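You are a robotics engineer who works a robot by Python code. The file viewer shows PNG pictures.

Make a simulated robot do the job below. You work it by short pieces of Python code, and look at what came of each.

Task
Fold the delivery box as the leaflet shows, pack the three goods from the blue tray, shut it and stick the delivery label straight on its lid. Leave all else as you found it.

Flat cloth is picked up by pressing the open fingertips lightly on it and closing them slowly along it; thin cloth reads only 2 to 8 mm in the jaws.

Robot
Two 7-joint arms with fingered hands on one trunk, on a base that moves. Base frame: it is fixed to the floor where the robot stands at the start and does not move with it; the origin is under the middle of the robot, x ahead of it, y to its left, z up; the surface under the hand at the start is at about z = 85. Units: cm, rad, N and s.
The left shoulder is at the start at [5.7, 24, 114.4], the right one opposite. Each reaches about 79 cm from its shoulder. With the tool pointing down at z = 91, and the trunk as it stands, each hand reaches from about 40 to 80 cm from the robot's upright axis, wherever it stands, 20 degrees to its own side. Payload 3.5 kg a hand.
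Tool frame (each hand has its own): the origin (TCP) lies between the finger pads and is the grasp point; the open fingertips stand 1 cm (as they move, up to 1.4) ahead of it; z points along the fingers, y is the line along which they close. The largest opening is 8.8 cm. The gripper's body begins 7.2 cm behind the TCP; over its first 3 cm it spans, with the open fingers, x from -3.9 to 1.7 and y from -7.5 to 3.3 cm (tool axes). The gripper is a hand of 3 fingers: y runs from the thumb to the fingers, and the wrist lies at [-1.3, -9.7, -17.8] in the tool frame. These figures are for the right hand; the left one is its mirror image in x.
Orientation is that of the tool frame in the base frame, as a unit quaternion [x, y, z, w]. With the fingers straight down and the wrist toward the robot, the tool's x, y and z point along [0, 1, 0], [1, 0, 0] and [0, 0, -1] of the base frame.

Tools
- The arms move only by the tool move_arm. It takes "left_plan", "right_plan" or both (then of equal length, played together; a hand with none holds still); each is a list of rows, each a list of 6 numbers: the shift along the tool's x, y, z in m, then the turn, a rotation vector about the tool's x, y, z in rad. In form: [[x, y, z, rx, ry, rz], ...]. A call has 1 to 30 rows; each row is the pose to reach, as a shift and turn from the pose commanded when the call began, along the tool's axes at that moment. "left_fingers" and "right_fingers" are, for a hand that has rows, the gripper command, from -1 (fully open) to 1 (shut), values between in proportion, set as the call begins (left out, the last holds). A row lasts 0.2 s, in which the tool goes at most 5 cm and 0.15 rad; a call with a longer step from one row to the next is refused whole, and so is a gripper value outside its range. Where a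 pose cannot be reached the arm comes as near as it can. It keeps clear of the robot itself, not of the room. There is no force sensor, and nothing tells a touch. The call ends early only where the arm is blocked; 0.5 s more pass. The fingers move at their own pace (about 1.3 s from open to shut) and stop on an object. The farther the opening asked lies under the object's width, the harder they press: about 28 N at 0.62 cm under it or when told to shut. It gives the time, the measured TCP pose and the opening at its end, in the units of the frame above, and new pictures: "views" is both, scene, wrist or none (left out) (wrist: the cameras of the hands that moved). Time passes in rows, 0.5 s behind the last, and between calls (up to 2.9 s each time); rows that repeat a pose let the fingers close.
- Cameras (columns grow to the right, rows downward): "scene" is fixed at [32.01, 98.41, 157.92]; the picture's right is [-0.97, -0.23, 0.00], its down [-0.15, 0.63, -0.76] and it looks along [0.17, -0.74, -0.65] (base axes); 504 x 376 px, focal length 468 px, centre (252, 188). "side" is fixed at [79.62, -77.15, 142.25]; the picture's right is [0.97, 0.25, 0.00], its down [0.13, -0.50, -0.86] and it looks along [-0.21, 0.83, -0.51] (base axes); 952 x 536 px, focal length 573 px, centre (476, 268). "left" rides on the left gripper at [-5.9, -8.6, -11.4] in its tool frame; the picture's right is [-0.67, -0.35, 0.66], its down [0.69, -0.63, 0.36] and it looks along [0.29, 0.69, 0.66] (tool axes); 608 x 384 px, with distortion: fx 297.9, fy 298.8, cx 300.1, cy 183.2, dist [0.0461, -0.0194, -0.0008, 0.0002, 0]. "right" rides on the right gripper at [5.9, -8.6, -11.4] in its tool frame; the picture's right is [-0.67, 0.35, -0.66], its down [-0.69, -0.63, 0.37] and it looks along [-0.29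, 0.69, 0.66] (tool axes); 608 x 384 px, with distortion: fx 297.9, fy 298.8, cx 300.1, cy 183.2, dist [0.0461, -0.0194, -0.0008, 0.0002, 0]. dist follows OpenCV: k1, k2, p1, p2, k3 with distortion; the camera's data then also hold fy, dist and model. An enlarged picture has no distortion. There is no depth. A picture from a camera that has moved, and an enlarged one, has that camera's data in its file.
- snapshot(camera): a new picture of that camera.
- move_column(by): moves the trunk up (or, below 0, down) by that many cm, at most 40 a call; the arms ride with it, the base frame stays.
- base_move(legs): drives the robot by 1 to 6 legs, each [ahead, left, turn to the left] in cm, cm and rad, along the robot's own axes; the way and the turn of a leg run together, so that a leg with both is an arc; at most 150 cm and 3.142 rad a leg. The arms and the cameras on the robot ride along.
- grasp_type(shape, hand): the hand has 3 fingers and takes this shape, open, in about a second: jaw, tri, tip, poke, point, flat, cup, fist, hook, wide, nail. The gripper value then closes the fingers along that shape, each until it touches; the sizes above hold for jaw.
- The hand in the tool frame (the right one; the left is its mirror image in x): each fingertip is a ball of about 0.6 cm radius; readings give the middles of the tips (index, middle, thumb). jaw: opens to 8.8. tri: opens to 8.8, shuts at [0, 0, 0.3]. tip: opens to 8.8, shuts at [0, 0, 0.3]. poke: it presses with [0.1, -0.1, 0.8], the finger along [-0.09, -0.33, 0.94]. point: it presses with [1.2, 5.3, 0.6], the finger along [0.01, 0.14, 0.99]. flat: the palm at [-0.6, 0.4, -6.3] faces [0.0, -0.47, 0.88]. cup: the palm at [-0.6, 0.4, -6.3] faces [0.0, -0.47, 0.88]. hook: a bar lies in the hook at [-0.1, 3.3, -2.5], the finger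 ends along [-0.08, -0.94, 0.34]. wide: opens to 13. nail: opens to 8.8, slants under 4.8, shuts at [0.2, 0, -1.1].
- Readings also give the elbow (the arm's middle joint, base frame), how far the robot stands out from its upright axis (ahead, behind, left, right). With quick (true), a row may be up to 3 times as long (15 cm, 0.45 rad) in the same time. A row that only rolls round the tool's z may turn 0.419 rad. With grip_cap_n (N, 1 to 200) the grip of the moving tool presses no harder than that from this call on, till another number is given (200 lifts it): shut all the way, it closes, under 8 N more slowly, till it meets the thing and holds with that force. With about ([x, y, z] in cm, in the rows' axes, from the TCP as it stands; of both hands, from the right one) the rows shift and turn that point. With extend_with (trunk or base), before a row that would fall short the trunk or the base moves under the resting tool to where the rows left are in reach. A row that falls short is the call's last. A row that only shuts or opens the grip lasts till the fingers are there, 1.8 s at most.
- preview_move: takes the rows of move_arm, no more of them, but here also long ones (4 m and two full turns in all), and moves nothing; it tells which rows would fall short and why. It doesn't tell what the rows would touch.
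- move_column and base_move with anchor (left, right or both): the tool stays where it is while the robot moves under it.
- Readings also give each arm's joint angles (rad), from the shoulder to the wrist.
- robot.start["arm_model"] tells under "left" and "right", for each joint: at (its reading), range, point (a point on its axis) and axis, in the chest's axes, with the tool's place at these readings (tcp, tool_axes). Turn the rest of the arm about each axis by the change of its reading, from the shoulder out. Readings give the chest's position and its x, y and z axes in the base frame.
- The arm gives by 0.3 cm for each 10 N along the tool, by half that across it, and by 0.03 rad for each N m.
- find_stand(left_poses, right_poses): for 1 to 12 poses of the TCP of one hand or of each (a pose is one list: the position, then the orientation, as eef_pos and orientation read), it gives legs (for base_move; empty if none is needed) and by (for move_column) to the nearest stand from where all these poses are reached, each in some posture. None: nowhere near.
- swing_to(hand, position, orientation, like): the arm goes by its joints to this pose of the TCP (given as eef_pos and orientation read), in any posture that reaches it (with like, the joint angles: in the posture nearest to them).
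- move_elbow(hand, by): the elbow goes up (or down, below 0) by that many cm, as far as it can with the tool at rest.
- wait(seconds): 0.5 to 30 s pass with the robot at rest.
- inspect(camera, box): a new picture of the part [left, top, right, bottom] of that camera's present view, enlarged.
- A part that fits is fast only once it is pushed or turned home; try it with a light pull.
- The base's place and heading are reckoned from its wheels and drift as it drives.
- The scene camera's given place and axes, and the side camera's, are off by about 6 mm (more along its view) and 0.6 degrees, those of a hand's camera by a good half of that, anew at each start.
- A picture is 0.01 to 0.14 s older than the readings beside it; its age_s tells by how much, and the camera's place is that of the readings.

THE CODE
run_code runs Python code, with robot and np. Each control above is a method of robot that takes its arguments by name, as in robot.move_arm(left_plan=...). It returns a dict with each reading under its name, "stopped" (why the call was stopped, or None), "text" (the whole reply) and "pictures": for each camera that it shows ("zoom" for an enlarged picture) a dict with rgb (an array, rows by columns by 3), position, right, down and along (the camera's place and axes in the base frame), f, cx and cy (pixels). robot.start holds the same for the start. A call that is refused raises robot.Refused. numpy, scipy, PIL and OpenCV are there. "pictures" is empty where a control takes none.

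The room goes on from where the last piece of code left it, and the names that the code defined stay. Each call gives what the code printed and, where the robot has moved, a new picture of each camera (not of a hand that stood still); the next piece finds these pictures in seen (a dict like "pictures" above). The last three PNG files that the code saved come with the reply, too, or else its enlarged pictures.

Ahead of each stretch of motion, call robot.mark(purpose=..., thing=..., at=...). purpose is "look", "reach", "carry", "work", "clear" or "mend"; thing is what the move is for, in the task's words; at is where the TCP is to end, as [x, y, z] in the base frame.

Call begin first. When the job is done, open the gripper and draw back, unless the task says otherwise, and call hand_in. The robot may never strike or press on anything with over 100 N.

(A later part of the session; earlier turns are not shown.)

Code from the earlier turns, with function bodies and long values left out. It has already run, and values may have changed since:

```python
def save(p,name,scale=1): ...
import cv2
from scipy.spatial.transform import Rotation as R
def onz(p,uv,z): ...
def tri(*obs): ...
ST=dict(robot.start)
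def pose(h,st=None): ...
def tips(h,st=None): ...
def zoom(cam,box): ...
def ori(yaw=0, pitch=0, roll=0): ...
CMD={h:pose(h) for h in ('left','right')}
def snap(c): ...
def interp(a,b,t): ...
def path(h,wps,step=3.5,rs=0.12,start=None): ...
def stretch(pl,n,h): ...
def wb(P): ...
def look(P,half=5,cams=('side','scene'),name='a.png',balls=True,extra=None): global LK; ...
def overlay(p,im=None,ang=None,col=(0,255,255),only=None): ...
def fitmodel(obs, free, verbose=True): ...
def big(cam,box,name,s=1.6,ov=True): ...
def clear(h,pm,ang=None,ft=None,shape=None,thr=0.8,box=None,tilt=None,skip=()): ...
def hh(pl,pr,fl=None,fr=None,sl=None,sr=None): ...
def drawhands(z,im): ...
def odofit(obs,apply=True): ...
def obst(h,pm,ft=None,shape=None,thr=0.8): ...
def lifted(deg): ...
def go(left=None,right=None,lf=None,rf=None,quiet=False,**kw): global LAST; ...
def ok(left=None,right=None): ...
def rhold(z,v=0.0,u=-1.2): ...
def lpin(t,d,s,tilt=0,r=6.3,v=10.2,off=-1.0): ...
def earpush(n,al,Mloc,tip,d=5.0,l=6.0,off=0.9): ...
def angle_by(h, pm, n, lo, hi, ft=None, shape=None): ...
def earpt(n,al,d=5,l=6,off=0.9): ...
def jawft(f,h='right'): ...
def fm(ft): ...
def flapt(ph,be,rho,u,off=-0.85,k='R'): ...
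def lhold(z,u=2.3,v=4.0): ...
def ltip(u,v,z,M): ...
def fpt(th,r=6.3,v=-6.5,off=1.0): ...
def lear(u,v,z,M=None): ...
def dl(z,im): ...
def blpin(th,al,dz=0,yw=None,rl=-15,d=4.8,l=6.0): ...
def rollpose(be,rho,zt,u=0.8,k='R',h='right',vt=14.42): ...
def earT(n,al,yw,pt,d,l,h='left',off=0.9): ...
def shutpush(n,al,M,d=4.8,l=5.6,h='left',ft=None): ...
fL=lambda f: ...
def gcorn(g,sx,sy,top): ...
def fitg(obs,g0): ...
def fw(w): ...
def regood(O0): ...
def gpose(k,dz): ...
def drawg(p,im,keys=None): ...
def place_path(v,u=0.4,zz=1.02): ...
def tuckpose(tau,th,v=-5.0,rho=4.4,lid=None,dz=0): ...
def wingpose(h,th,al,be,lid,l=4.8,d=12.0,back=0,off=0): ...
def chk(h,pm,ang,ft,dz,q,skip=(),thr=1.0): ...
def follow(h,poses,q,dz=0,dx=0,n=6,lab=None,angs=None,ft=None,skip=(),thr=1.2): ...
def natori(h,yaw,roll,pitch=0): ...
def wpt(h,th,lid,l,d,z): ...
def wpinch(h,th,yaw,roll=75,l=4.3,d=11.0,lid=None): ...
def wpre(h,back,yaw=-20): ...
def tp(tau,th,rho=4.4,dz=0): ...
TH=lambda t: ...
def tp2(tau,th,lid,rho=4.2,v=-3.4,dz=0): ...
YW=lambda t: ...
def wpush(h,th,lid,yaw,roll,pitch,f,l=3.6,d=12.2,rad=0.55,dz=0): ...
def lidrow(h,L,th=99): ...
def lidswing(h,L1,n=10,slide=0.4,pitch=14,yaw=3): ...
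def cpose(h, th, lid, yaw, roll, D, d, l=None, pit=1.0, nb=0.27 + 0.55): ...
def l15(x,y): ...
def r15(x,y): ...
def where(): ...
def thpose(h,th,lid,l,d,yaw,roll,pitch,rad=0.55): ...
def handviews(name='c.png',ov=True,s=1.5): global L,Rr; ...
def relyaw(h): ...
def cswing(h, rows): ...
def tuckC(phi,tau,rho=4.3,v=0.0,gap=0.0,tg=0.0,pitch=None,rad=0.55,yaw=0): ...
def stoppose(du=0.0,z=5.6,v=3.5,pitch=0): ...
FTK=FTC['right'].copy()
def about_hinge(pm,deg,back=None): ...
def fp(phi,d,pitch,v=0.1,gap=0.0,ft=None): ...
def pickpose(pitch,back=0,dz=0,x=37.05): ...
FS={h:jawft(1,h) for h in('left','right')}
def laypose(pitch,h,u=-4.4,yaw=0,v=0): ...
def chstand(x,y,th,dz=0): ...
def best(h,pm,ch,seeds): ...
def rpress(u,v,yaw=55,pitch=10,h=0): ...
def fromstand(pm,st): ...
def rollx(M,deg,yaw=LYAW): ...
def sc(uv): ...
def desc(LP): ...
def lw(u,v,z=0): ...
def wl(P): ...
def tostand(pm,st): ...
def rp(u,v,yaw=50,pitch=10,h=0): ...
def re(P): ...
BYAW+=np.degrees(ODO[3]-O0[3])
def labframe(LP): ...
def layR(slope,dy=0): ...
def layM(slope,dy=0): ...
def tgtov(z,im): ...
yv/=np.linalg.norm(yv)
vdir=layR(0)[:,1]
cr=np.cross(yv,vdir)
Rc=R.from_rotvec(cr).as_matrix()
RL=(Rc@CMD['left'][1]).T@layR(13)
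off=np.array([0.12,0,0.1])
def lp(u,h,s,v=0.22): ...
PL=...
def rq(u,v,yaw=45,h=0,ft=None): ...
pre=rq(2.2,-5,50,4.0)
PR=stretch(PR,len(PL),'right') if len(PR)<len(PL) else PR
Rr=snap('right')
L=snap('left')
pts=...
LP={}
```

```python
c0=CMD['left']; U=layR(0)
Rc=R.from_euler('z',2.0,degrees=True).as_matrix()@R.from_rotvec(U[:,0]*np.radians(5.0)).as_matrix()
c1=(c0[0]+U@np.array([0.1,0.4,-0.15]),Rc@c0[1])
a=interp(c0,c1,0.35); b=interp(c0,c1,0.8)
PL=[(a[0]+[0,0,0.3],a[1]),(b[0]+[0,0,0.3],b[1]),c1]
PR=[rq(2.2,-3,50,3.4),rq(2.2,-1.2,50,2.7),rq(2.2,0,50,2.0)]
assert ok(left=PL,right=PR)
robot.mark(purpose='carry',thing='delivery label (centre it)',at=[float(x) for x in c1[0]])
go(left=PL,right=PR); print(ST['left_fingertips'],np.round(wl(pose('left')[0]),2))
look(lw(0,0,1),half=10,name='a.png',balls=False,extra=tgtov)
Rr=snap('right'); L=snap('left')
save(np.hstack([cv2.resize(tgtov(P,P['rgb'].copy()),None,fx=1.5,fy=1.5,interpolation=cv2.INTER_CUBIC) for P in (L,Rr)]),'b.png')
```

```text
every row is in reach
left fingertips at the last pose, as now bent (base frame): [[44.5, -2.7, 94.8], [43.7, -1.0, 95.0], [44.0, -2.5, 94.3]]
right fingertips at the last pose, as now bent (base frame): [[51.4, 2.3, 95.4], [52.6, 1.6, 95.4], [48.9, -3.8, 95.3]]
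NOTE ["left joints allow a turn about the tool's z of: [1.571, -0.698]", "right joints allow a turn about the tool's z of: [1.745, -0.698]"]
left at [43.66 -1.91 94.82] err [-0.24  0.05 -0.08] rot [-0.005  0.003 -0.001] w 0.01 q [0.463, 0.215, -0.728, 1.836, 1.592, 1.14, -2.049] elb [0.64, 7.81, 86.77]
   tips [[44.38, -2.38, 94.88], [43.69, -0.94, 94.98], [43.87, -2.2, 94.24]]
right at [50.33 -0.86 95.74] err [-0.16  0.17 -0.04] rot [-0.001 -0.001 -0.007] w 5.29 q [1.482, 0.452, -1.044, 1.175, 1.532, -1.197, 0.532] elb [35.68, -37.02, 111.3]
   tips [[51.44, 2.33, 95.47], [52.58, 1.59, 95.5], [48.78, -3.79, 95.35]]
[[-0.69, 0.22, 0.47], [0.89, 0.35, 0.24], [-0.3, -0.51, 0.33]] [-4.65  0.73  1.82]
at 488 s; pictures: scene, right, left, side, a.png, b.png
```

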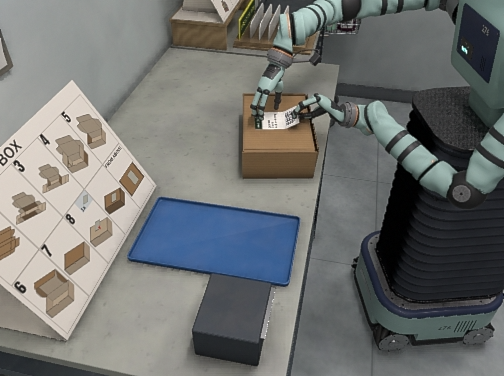

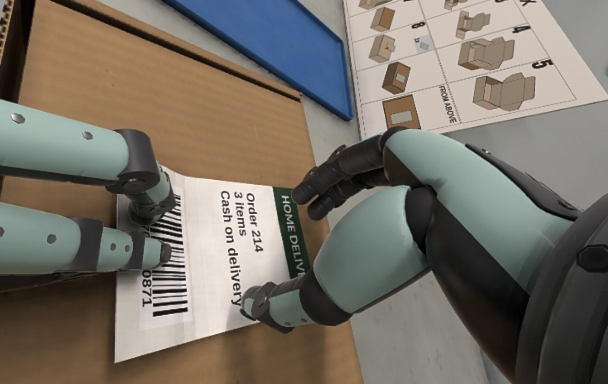

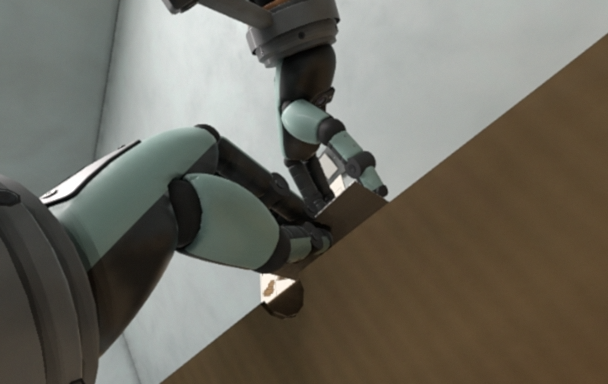

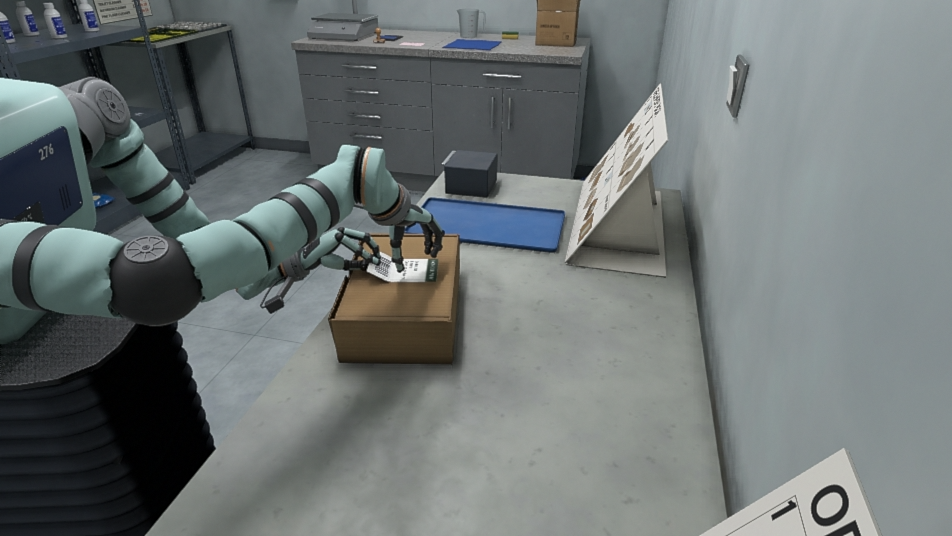

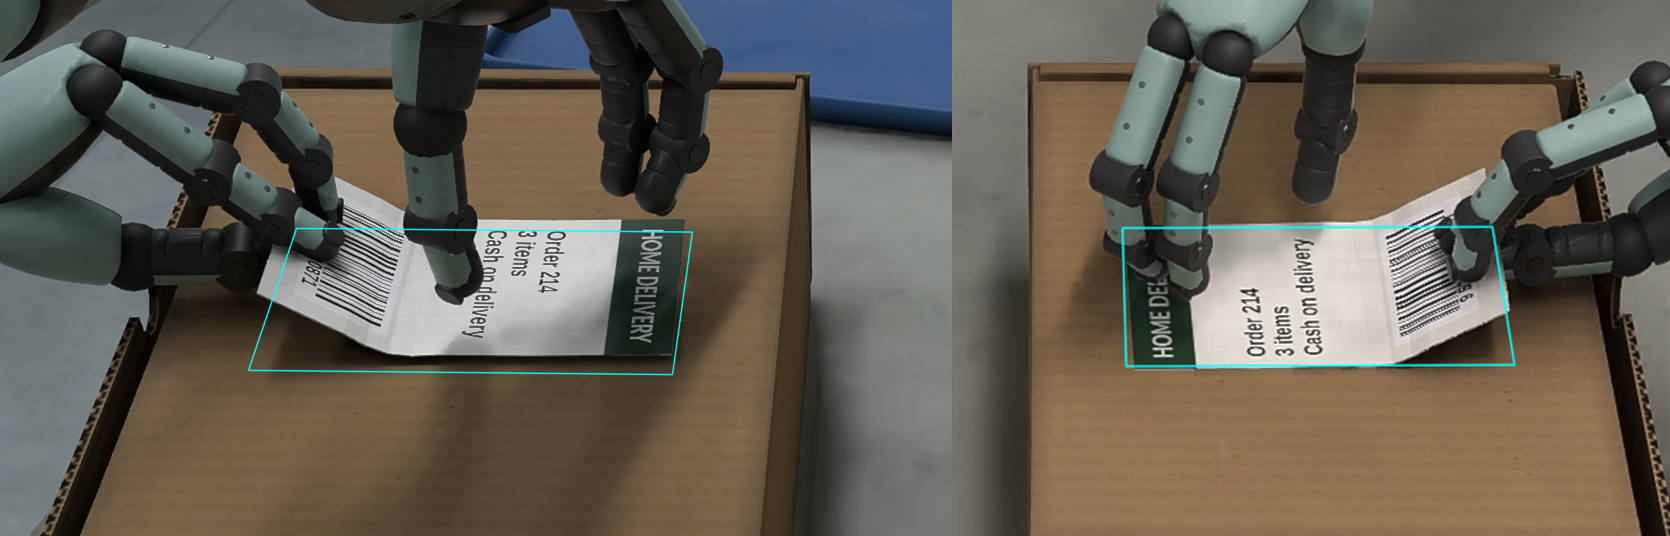

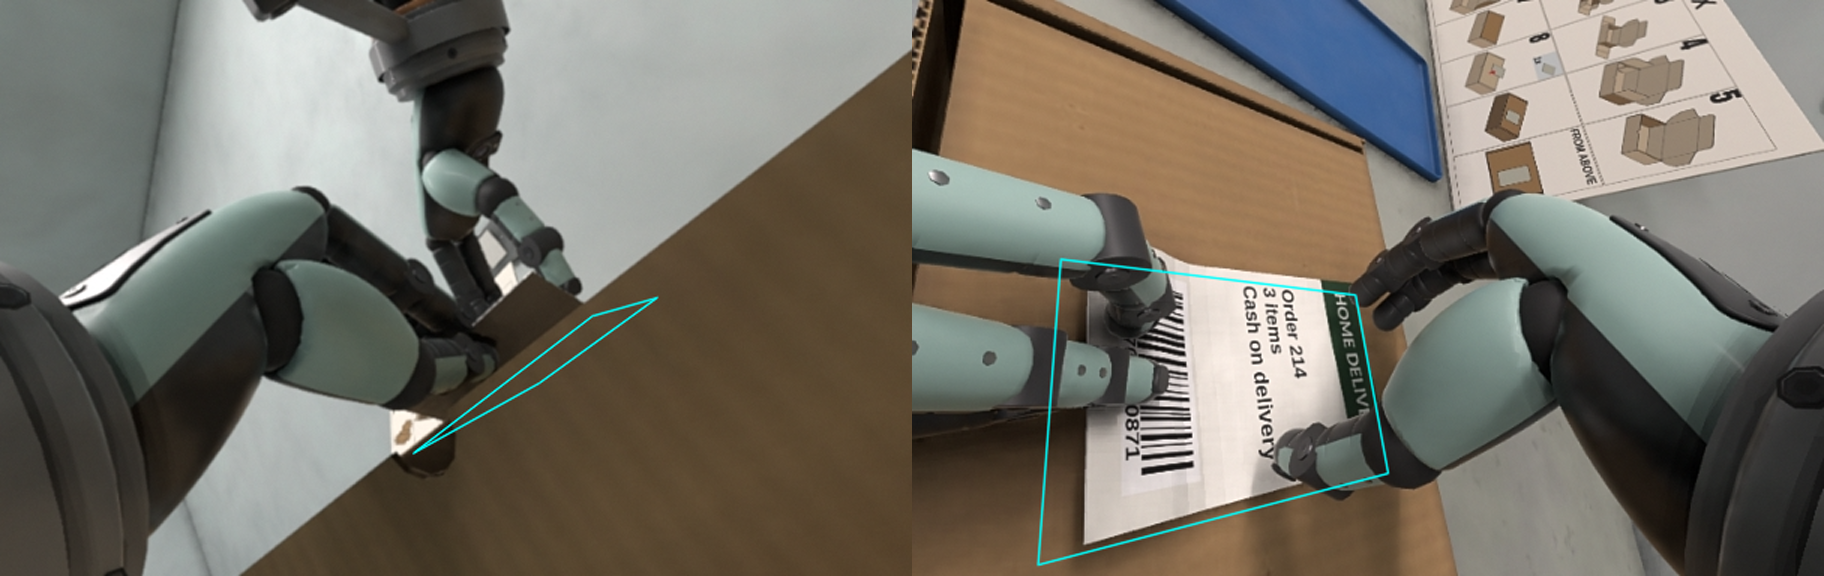

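```python
pts={'nR':((256,293),(1485,169)),'hR':((389,354),(1372,219)),'fL':((684,219),(1133,370)),'gL':((621,220),(1196,370))}
LP={}
for k,(a,b) in pts.items():
    X,r=tri((LK['side'],a),(LK['scene'],sc(b))); LP[k]=X; print(k,np.round(wl(X),2),r)
for z in (93.25,93.4): print('fR',np.round(wl(onz(LK['side'],(671,355),z)),2),'gR',np.round(wl(onz(LK['side'],(604,355),z)),2),'hL',np.round(wl(onz(LK['scene'],sc((1395,364)),z)),2))
```

```text
nR [-5.33 -3.49  2.22] [0.01 0.01]
hR [-1.94 -3.58  0.41] [0.03 0.03]
fL [5.48 4.26 0.15] [0.03 0.03]
gL [3.65 4.23 0.12] [0.01 0.01]
fR [ 5.65 -3.25  0.25] gR [ 3.85 -3.28  0.25] hL [-2.17  4.15  0.25]
fR [ 5.67 -3.49  0.4 ] gR [ 3.87 -3.52  0.4 ] hL [-2.15  4.37  0.4 ]
at 488 s; pictures: none, as the robot has not moved
```

```python
c0=CMD['left']
c1=(c0[0]+U@np.array([0.12,-0.15,-0.05]),R.from_euler('z',-1.1,degrees=True).as_matrix()@c0[1])
PR=[rq(2.2,0,50,1.4),rq(2.2,0,50,0.8),rq(2.2,0,50,0.3),rq(2.2,0,50,-0.15)]
PL=[c1]*4
assert ok(left=PL,right=PR)
robot.mark(purpose='work',thing='delivery label (press it on)',at=[float(x) for x in PR[-1][0]])
go(left=PL,right=PR); print(ST['left_fingertips'],np.round(wl(pose('left')[0]),2),np.round([wl(t) for t in tips('right')],2))
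look(lw(0,0,1),half=10,name='a.png',balls=False,extra=tgtov)
Rr=snap('right'); L=snap('left')
save(np.hstack([cv2.resize(tgtov(P,P['rgb'].copy()),None,fx=1.5,fy=1.5,interpolation=cv2.INTER_CUBIC) for P in (L,Rr)]),'b.png')
```

```text
every row is in reach
left fingertips at the last pose, as now bent (base frame): [[44.5, -2.6, 94.8], [43.9, -1.1, 94.9], [44.0, -2.4, 94.1]]
right fingertips at the last pose, as now bent (base frame): [[51.4, 2.3, 93.3], [52.6, 1.6, 93.3], [48.9, -3.8, 93.2]]
NOTE ["left joints allow a turn about the tool's z of: [1.571, -0.873]", "right joints allow a turn about the tool's z of: [1.745, -0.698]"]
left at [43.77 -2.07 94.78] err [-0.28  0.01 -0.07] rot [0.003 0.007 0.002] w 0.01 q [0.469, 0.227, -0.731, 1.827, 1.607, 1.124, -2.037] elb [1.21, 8.11, 86.93]
   tips [[44.38, -2.62, 94.91], [43.82, -1.1, 94.94], [43.93, -2.24, 94.21]]
right at [50.28 -0.93 94.11] err [-0.21  0.1   0.48] rot [ 0.001 -0.001 -0.003] w 5.2 q [1.454, 0.438, -1.051, 1.162, 1.501, -1.164, 0.515] elb [35.34, -37.05, 110.0]
   tips [[51.37, 2.27, 93.85], [52.52, 1.53, 93.87], [48.84, -3.89, 93.82]]
[[-0.73, 0.24, 0.32], [0.89, 0.35, 0.24], [-0.18, -0.49, 0.32]] [-4.58  0.54  1.78] [[ 3.82  2.99  0.85]
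 [ 4.76  2.02  0.87]
 [-0.08 -2.4   0.82]]
at 489 s; pictures: scene, right, side, a.png, b.png
```

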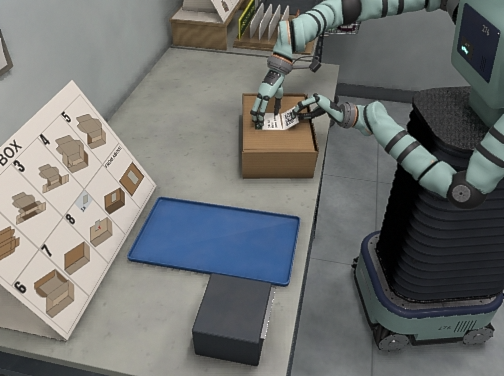

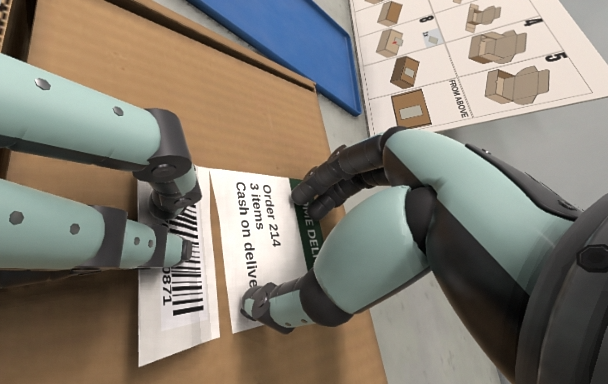

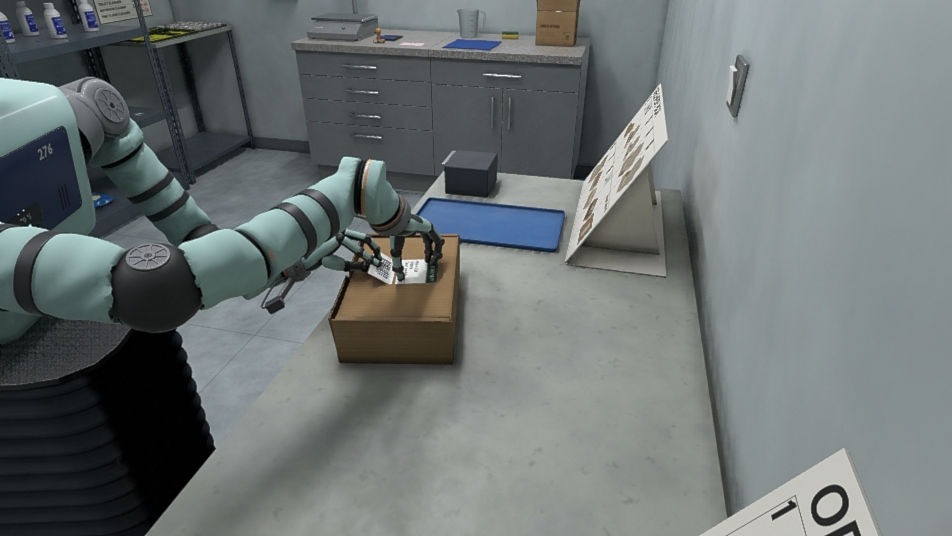

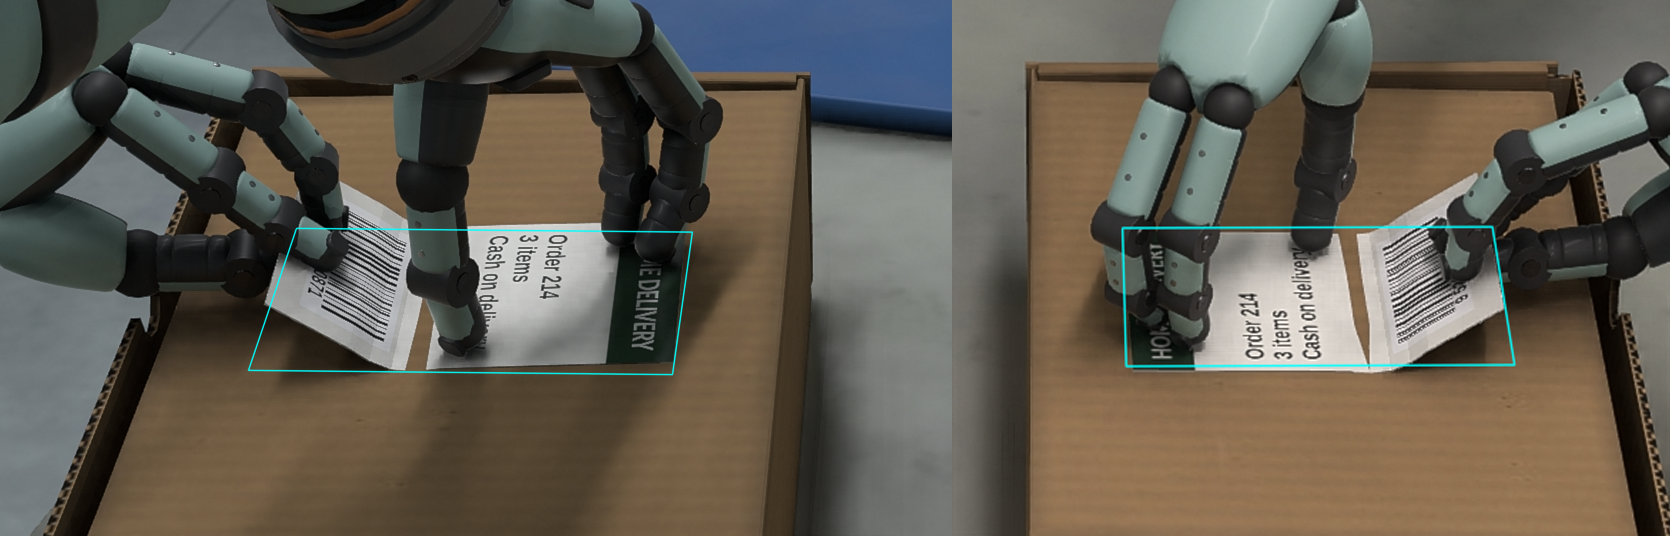

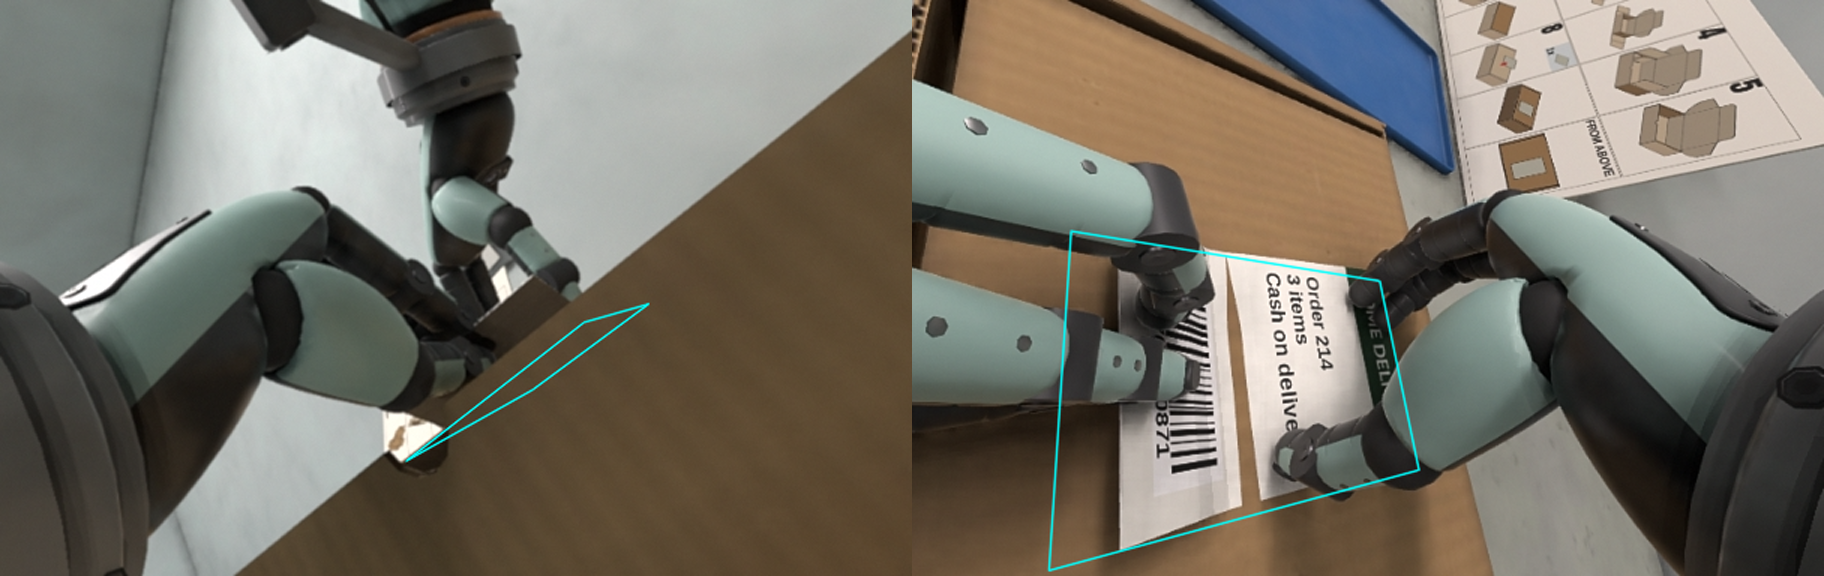

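```python
c0=CMD['left']
D=[(0,0,0.1),(-0.1,0,0.25),(-0.9,0,0.5),(-2.0,0,0.9),(-3.6,0.2,1.6),(-6,1,2.8),(-8.5,3,4)]
PL=[(c0[0]+U@np.array(d,float),c0[1]) for d in D]
for pm in PL: print(clear('left',(pm[0]+[0,0,0.2],pm[1]),ft=jawft(0.7,'left'),thr=0.8),'|',hh(pm,CMD['right'],jawft(0.7,'left'),FTK))
assert ok(left=PL)
```

```text
th-front 0.8, th-lid 0.1, tip2-lid -0.0 | tip0/th 2.9
th-lid 0.2, tip2-lid 0.1 | tip0/th 2.9
th-lid 0.5, tip2-lid 0.4 | f0/th 3.5
tip2-lid 0.8 | f0/cam 3.3
 | f0/cam 3.0
 | f0/cam 3.5
 | f0/cam 5.9
every row is in reach
left fingertips at the last pose, as now bent (base frame): [[35.5, -1.7, 98.8], [34.9, -0.2, 98.9], [35.1, -1.4, 98.2]]
at 489 s; pictures: scene, side
```

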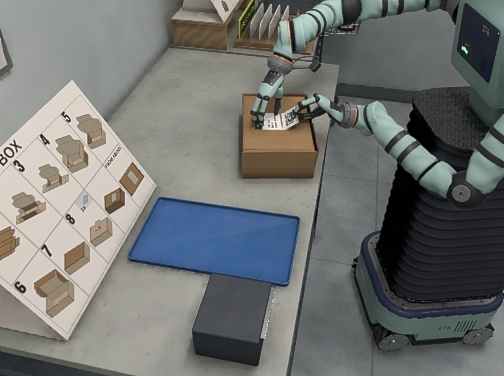

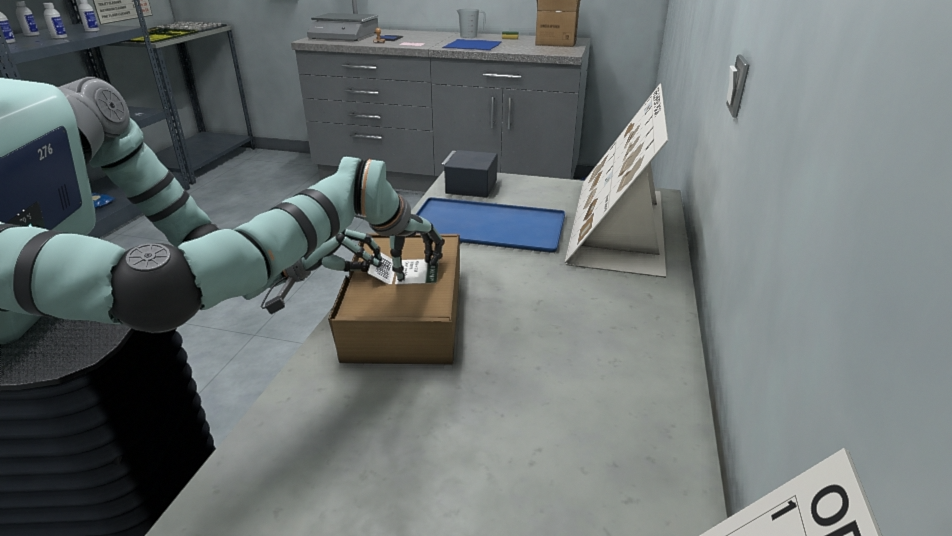

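```python
robot.mark(purpose='clear',thing='delivery label',at=[float(x) for x in PL[-1][0]])
go(left=[c0]+PL[1:],lf=0.72); print(ST['left_fingertips'],np.round([wl(t) for t in tips('right')],2))
look(lw(-2,0,1),half=11,name='a.png',balls=False,extra=tgtov)
Rr=snap('right'); L=snap('left')
save(np.hstack([cv2.resize(P['rgb'].copy(),None,fx=1.5,fy=1.5,interpolation=cv2.INTER_CUBIC) for P in (L,Rr)]),'b.png')
```

```text
NOTE ["left joints allow a turn about the tool's z of: [2.269, -0.698]"]
left at [34.94 -1.35 98.61] err [-0.15 -0.21 -0.24] rot [0.004 0.006 0.004] w 1.39 q [0.272, 0.298, -0.744, 2.218, 1.649, 1.176, -2.288] elb [-5.35, 9.34, 85.56]
   tips [[35.89, -1.44, 99.57], [35.35, -0.29, 99.48], [34.58, -1.67, 97.23]]
[[-0.46, 1.21, 0.41], [0.81, 1.14, 0.3], [-0.09, -1.45, 0.16]] [[ 3.7   3.09  0.8 ]
 [ 4.67  2.2   0.78]
 [-0.29 -2.58  0.87]]
at 492 s; pictures: scene, left, side, a.png, b.png
```

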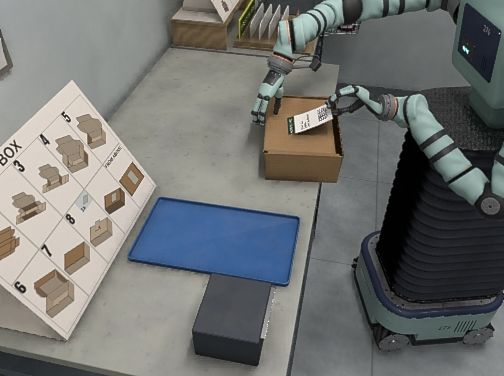

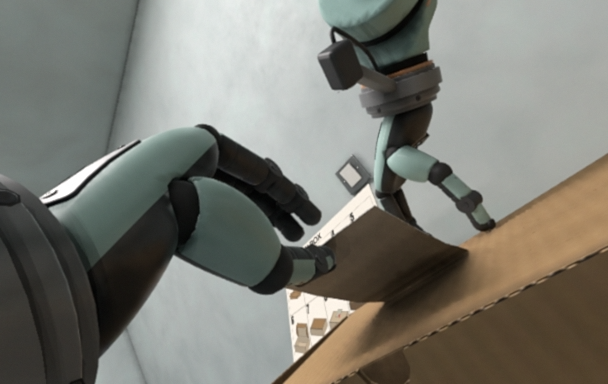

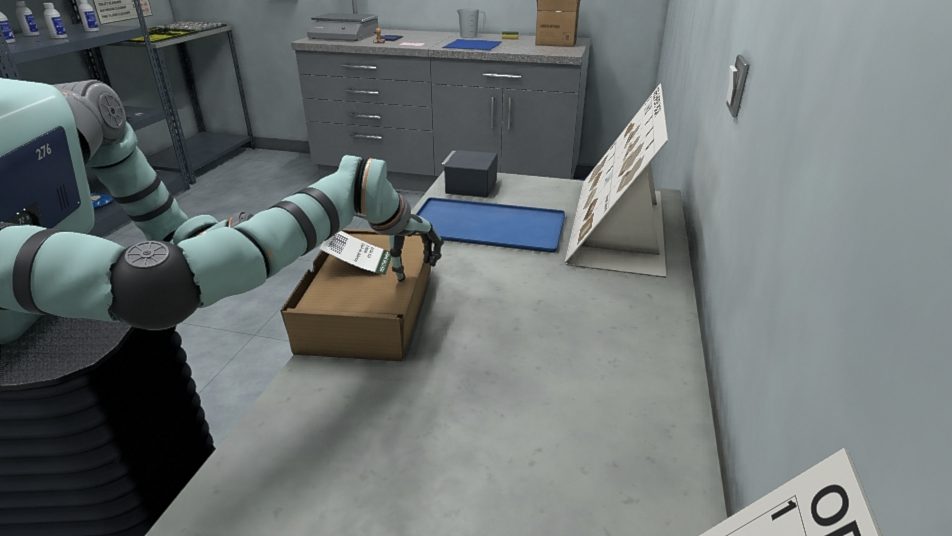

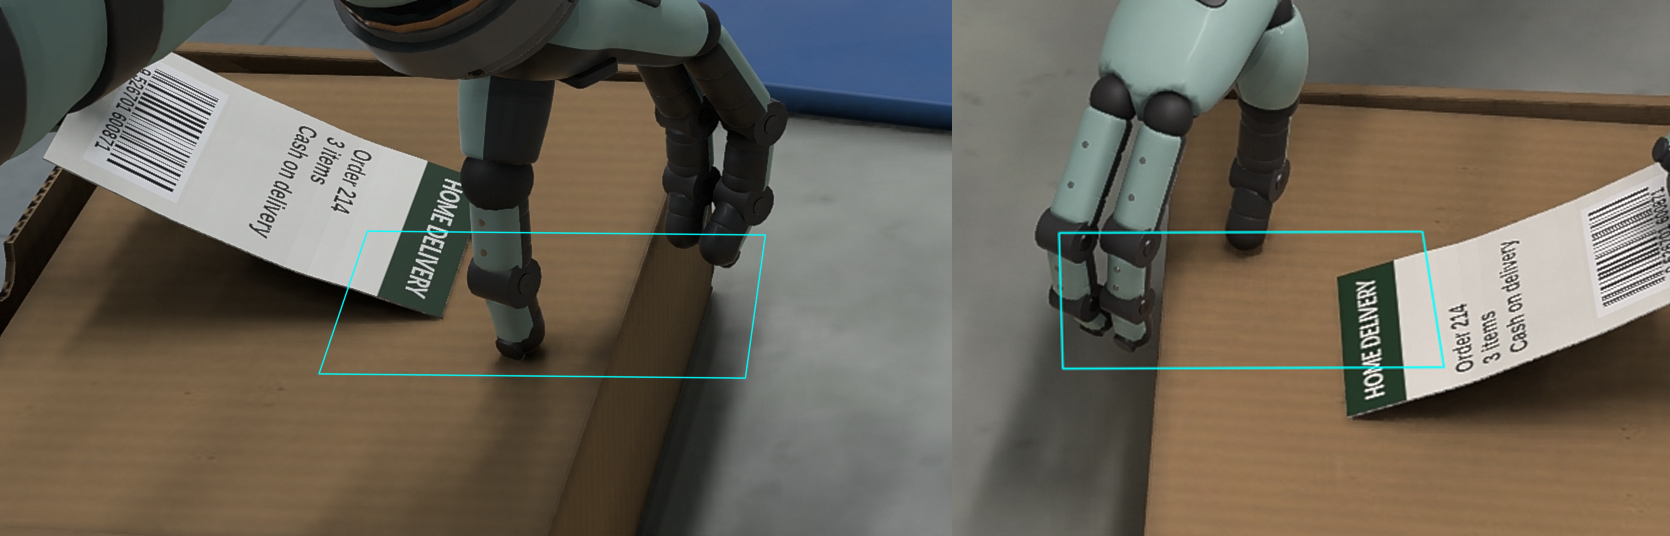

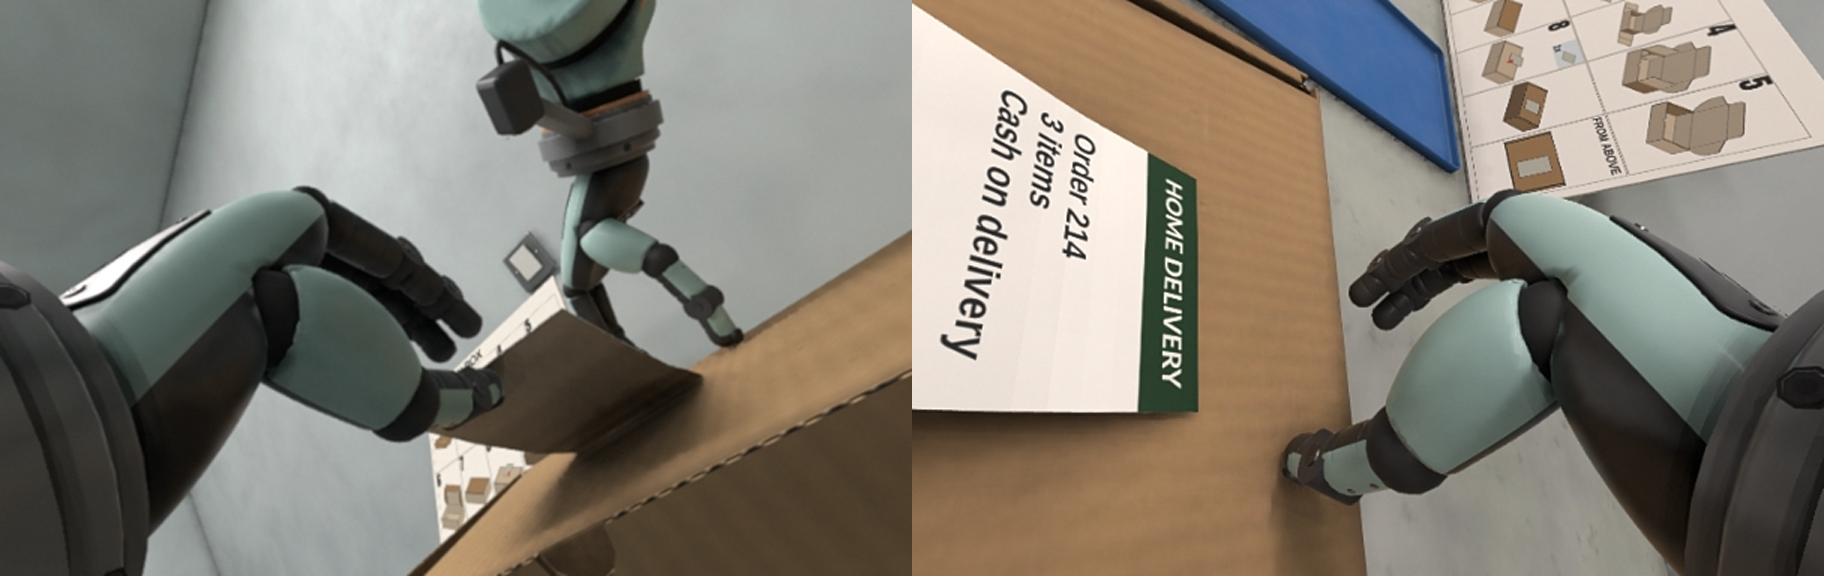

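```python
print(LAST['text'])
Z=zoom('left',[255,180,405,300]); save(cv2.resize(Z['rgb'],None,fx=2,fy=2,interpolation=cv2.INTER_CUBIC),'a.png')
q2=big('scene',[255,70,375,195],'b.png',s=2.4,ov=False)
q1=big('side',[265,205,465,370],'c.png',s=1.5,ov=False)
print(q1['rgb'].shape,q2['rgb'].shape)
```

```text
t: 492.2
left_eef_pos: [34.94, -1.35, 98.61]
left_orientation: [0.471, 0.694, 0.428, 0.336]
left_width: 1.39
left_shape: jaw
left_fingertips: [[-0.46, 1.21, 0.41], [0.81, 1.14, 0.3], [-0.09, -1.45, 0.16]]
left_joint angles: [0.272, 0.298, -0.744, 2.218, 1.649, 1.176, -2.288]
left_elbow: [-5.35, 9.34, 85.56]
right_eef_pos: [50.13, -0.86, 94.1]
right_orientation: [0.232, 0.973, 0.006, 0.0]
right_width: 5.39
right_shape: jaw
right_fingertips: [[0.46, 3.34, 0.34], [-0.86, 3.29, 0.36], [-0.16, -3.56, 0.19]]
right_joint angles: [1.459, 0.429, -1.051, 1.143, 1.522, -1.178, 0.508]
right_elbow: [35.65, -36.8, 110.37]
left joints allow a turn about the tool's z of: [2.269, -0.698]
trunk travel left (down, up): [-22.6, 22.8]
robot x, y, heading: [-7.67, -23.35, 0.3]
stands out: [67.0, 25.6, 37.6, 32.6]
chest position: [-6.37, -23.26, 115.06]
chest axes: [[0.9445, 0.2978, -0.1386], [-0.3007, 0.9537, 0.0], [0.1321, 0.0417, 0.9904]]
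(804, 1428, 3) (902, 1210, 3)
at 492 s; pictures: a.png, b.png, c.png
```

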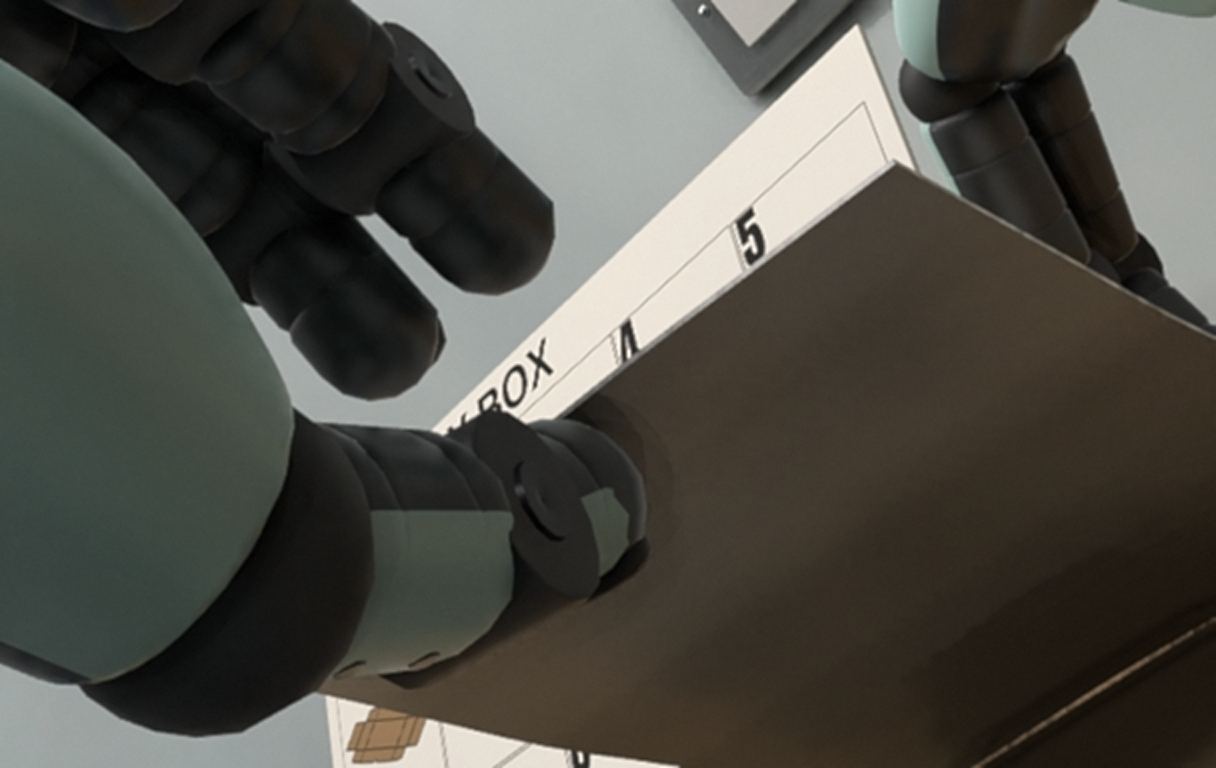

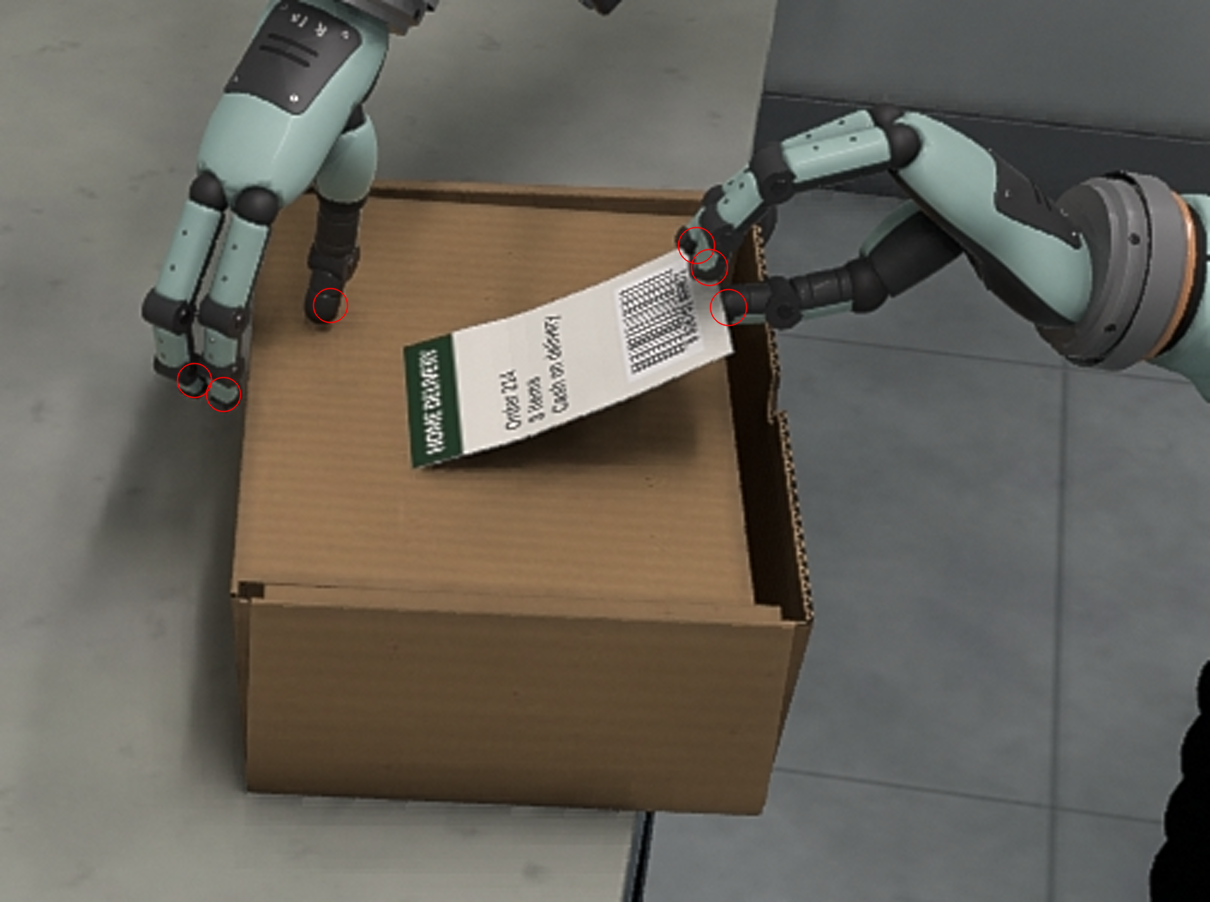

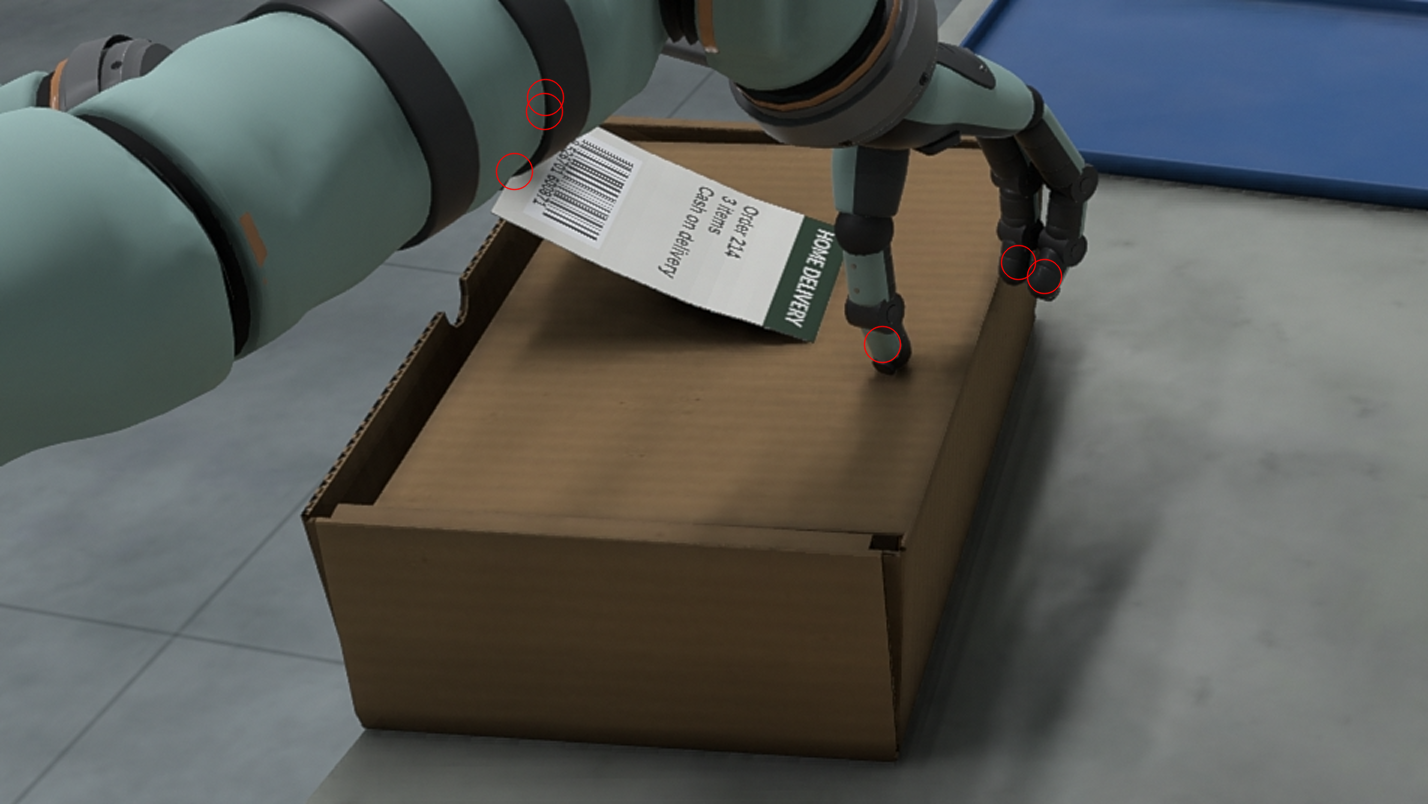

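```python
obs=[(q1,(362,728),'base',(-8.75,-13.8,-0.25)),(q1,(897,760),'base',(8.75,-13.8,-0.25)),
     (q2,(762,813),'base',(-8.75,13.8,-0.25)),(q2,(247,792),'base',(8.75,13.8,-0.25))]
fitmodel(obs,['xy','yaw'])
obs2=[(q1,(903,534),'lid',(0,-12.5,-0.27)),(q2,(233,580),'lid',(0,12.5,-0.27)),(q2,(754,604),'lid',(16.75,11.9,-0.27)),
      (q1,(302,516),'front',(7.85,13.3,-0.27)),(q2,(813,621),'front',(7.85,-13.3,-0.27))]
fitmodel(obs2[:2]+obs2[3:],['back','front'])
for k,(a,b) in {'nR':((493,211),None),'fR':((814,342),(404,348)),'gR':((763,326),(453,333)),'gL':((804,216),(463,453))}.items():
    if b: X,r=tri((q1,a),(q2,b)); print(k,np.round(X,2),np.round(wb(X),2),r)
L=snap('left')
X,r=tri((q1,(493,211)),(L,(375.5,206))); print('nR',np.round(X,2),np.round(wb(X),2),r); nR=X
X,r=tri((q2,(733,351)),(L,(287.5,287.5))); print('nL',np.round(X,2),np.round(wb(X),2),r); nL=X
print('fL',np.round(wb(onz(q2,(413,468),92.85)),2))
p,M=pose('left'); print('near edge in tool',np.round((nR-p)@M,2),np.round((nL-p)@M,2),ST['left_fingertips'])
print('right tips',np.round([wb(t) for t in tips('right')],2),'left',np.round([wb(t) for t in tips('left')],2))
save(overlay(q1,q1['rgb'].copy()),'a.png'); save(overlay(q2,q2['rgb'].copy()),'b.png')
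```

```text
BOX [array([41.651, -1.987, 85.2  ]), np.float64(0.15856671595338967)] tilt [0 0] {} res [-0.1   0.15  0.09  0.2   0.08  0.21 -0.09  0.15]
BOX [array([41.651, -1.987, 85.2  ]), np.float64(0.15856671595338967)] tilt [0 0] {'back': 85.8, 'front': 86.7} res [ 0.14 -0.29  0.1  -0.25  0.01 -0.03  0.01 -0.07]
fR [45.81 -3.24 93.02] [ 3.91 -1.89  7.82] [0.01 0.01]
gR [44.16 -3.62 93.63] [ 2.22 -2.01  8.43] [0.03 0.03]
gL [42.63  3.8  93.66] [1.88 5.56 8.46] [0. 0.]
nR [35.64 -5.16 97.72] [-6.43 -2.19 12.52] [0.03 0.03]
nL [34.2   1.1  97.32] [-6.87  4.23 12.12] [0.05 0.05]
fL [3.53 5.39 7.65]
near edge in tool [-3.77 -1.28 -0.08] [ 2.64 -0.98  0.56] [[-0.46, 1.21, 0.41], [0.81, 1.14, 0.3], [-0.09, -1.45, 0.16]]
right tips [[10.14  2.75  8.6 ]
 [11.18  1.94  8.58]
 [ 6.59 -3.2   8.67]] left [[-5.6   1.45 14.37]
 [-5.95  2.67 14.28]
 [-6.93  1.43 12.03]]
at 492 s; pictures: a.png, b.png
```

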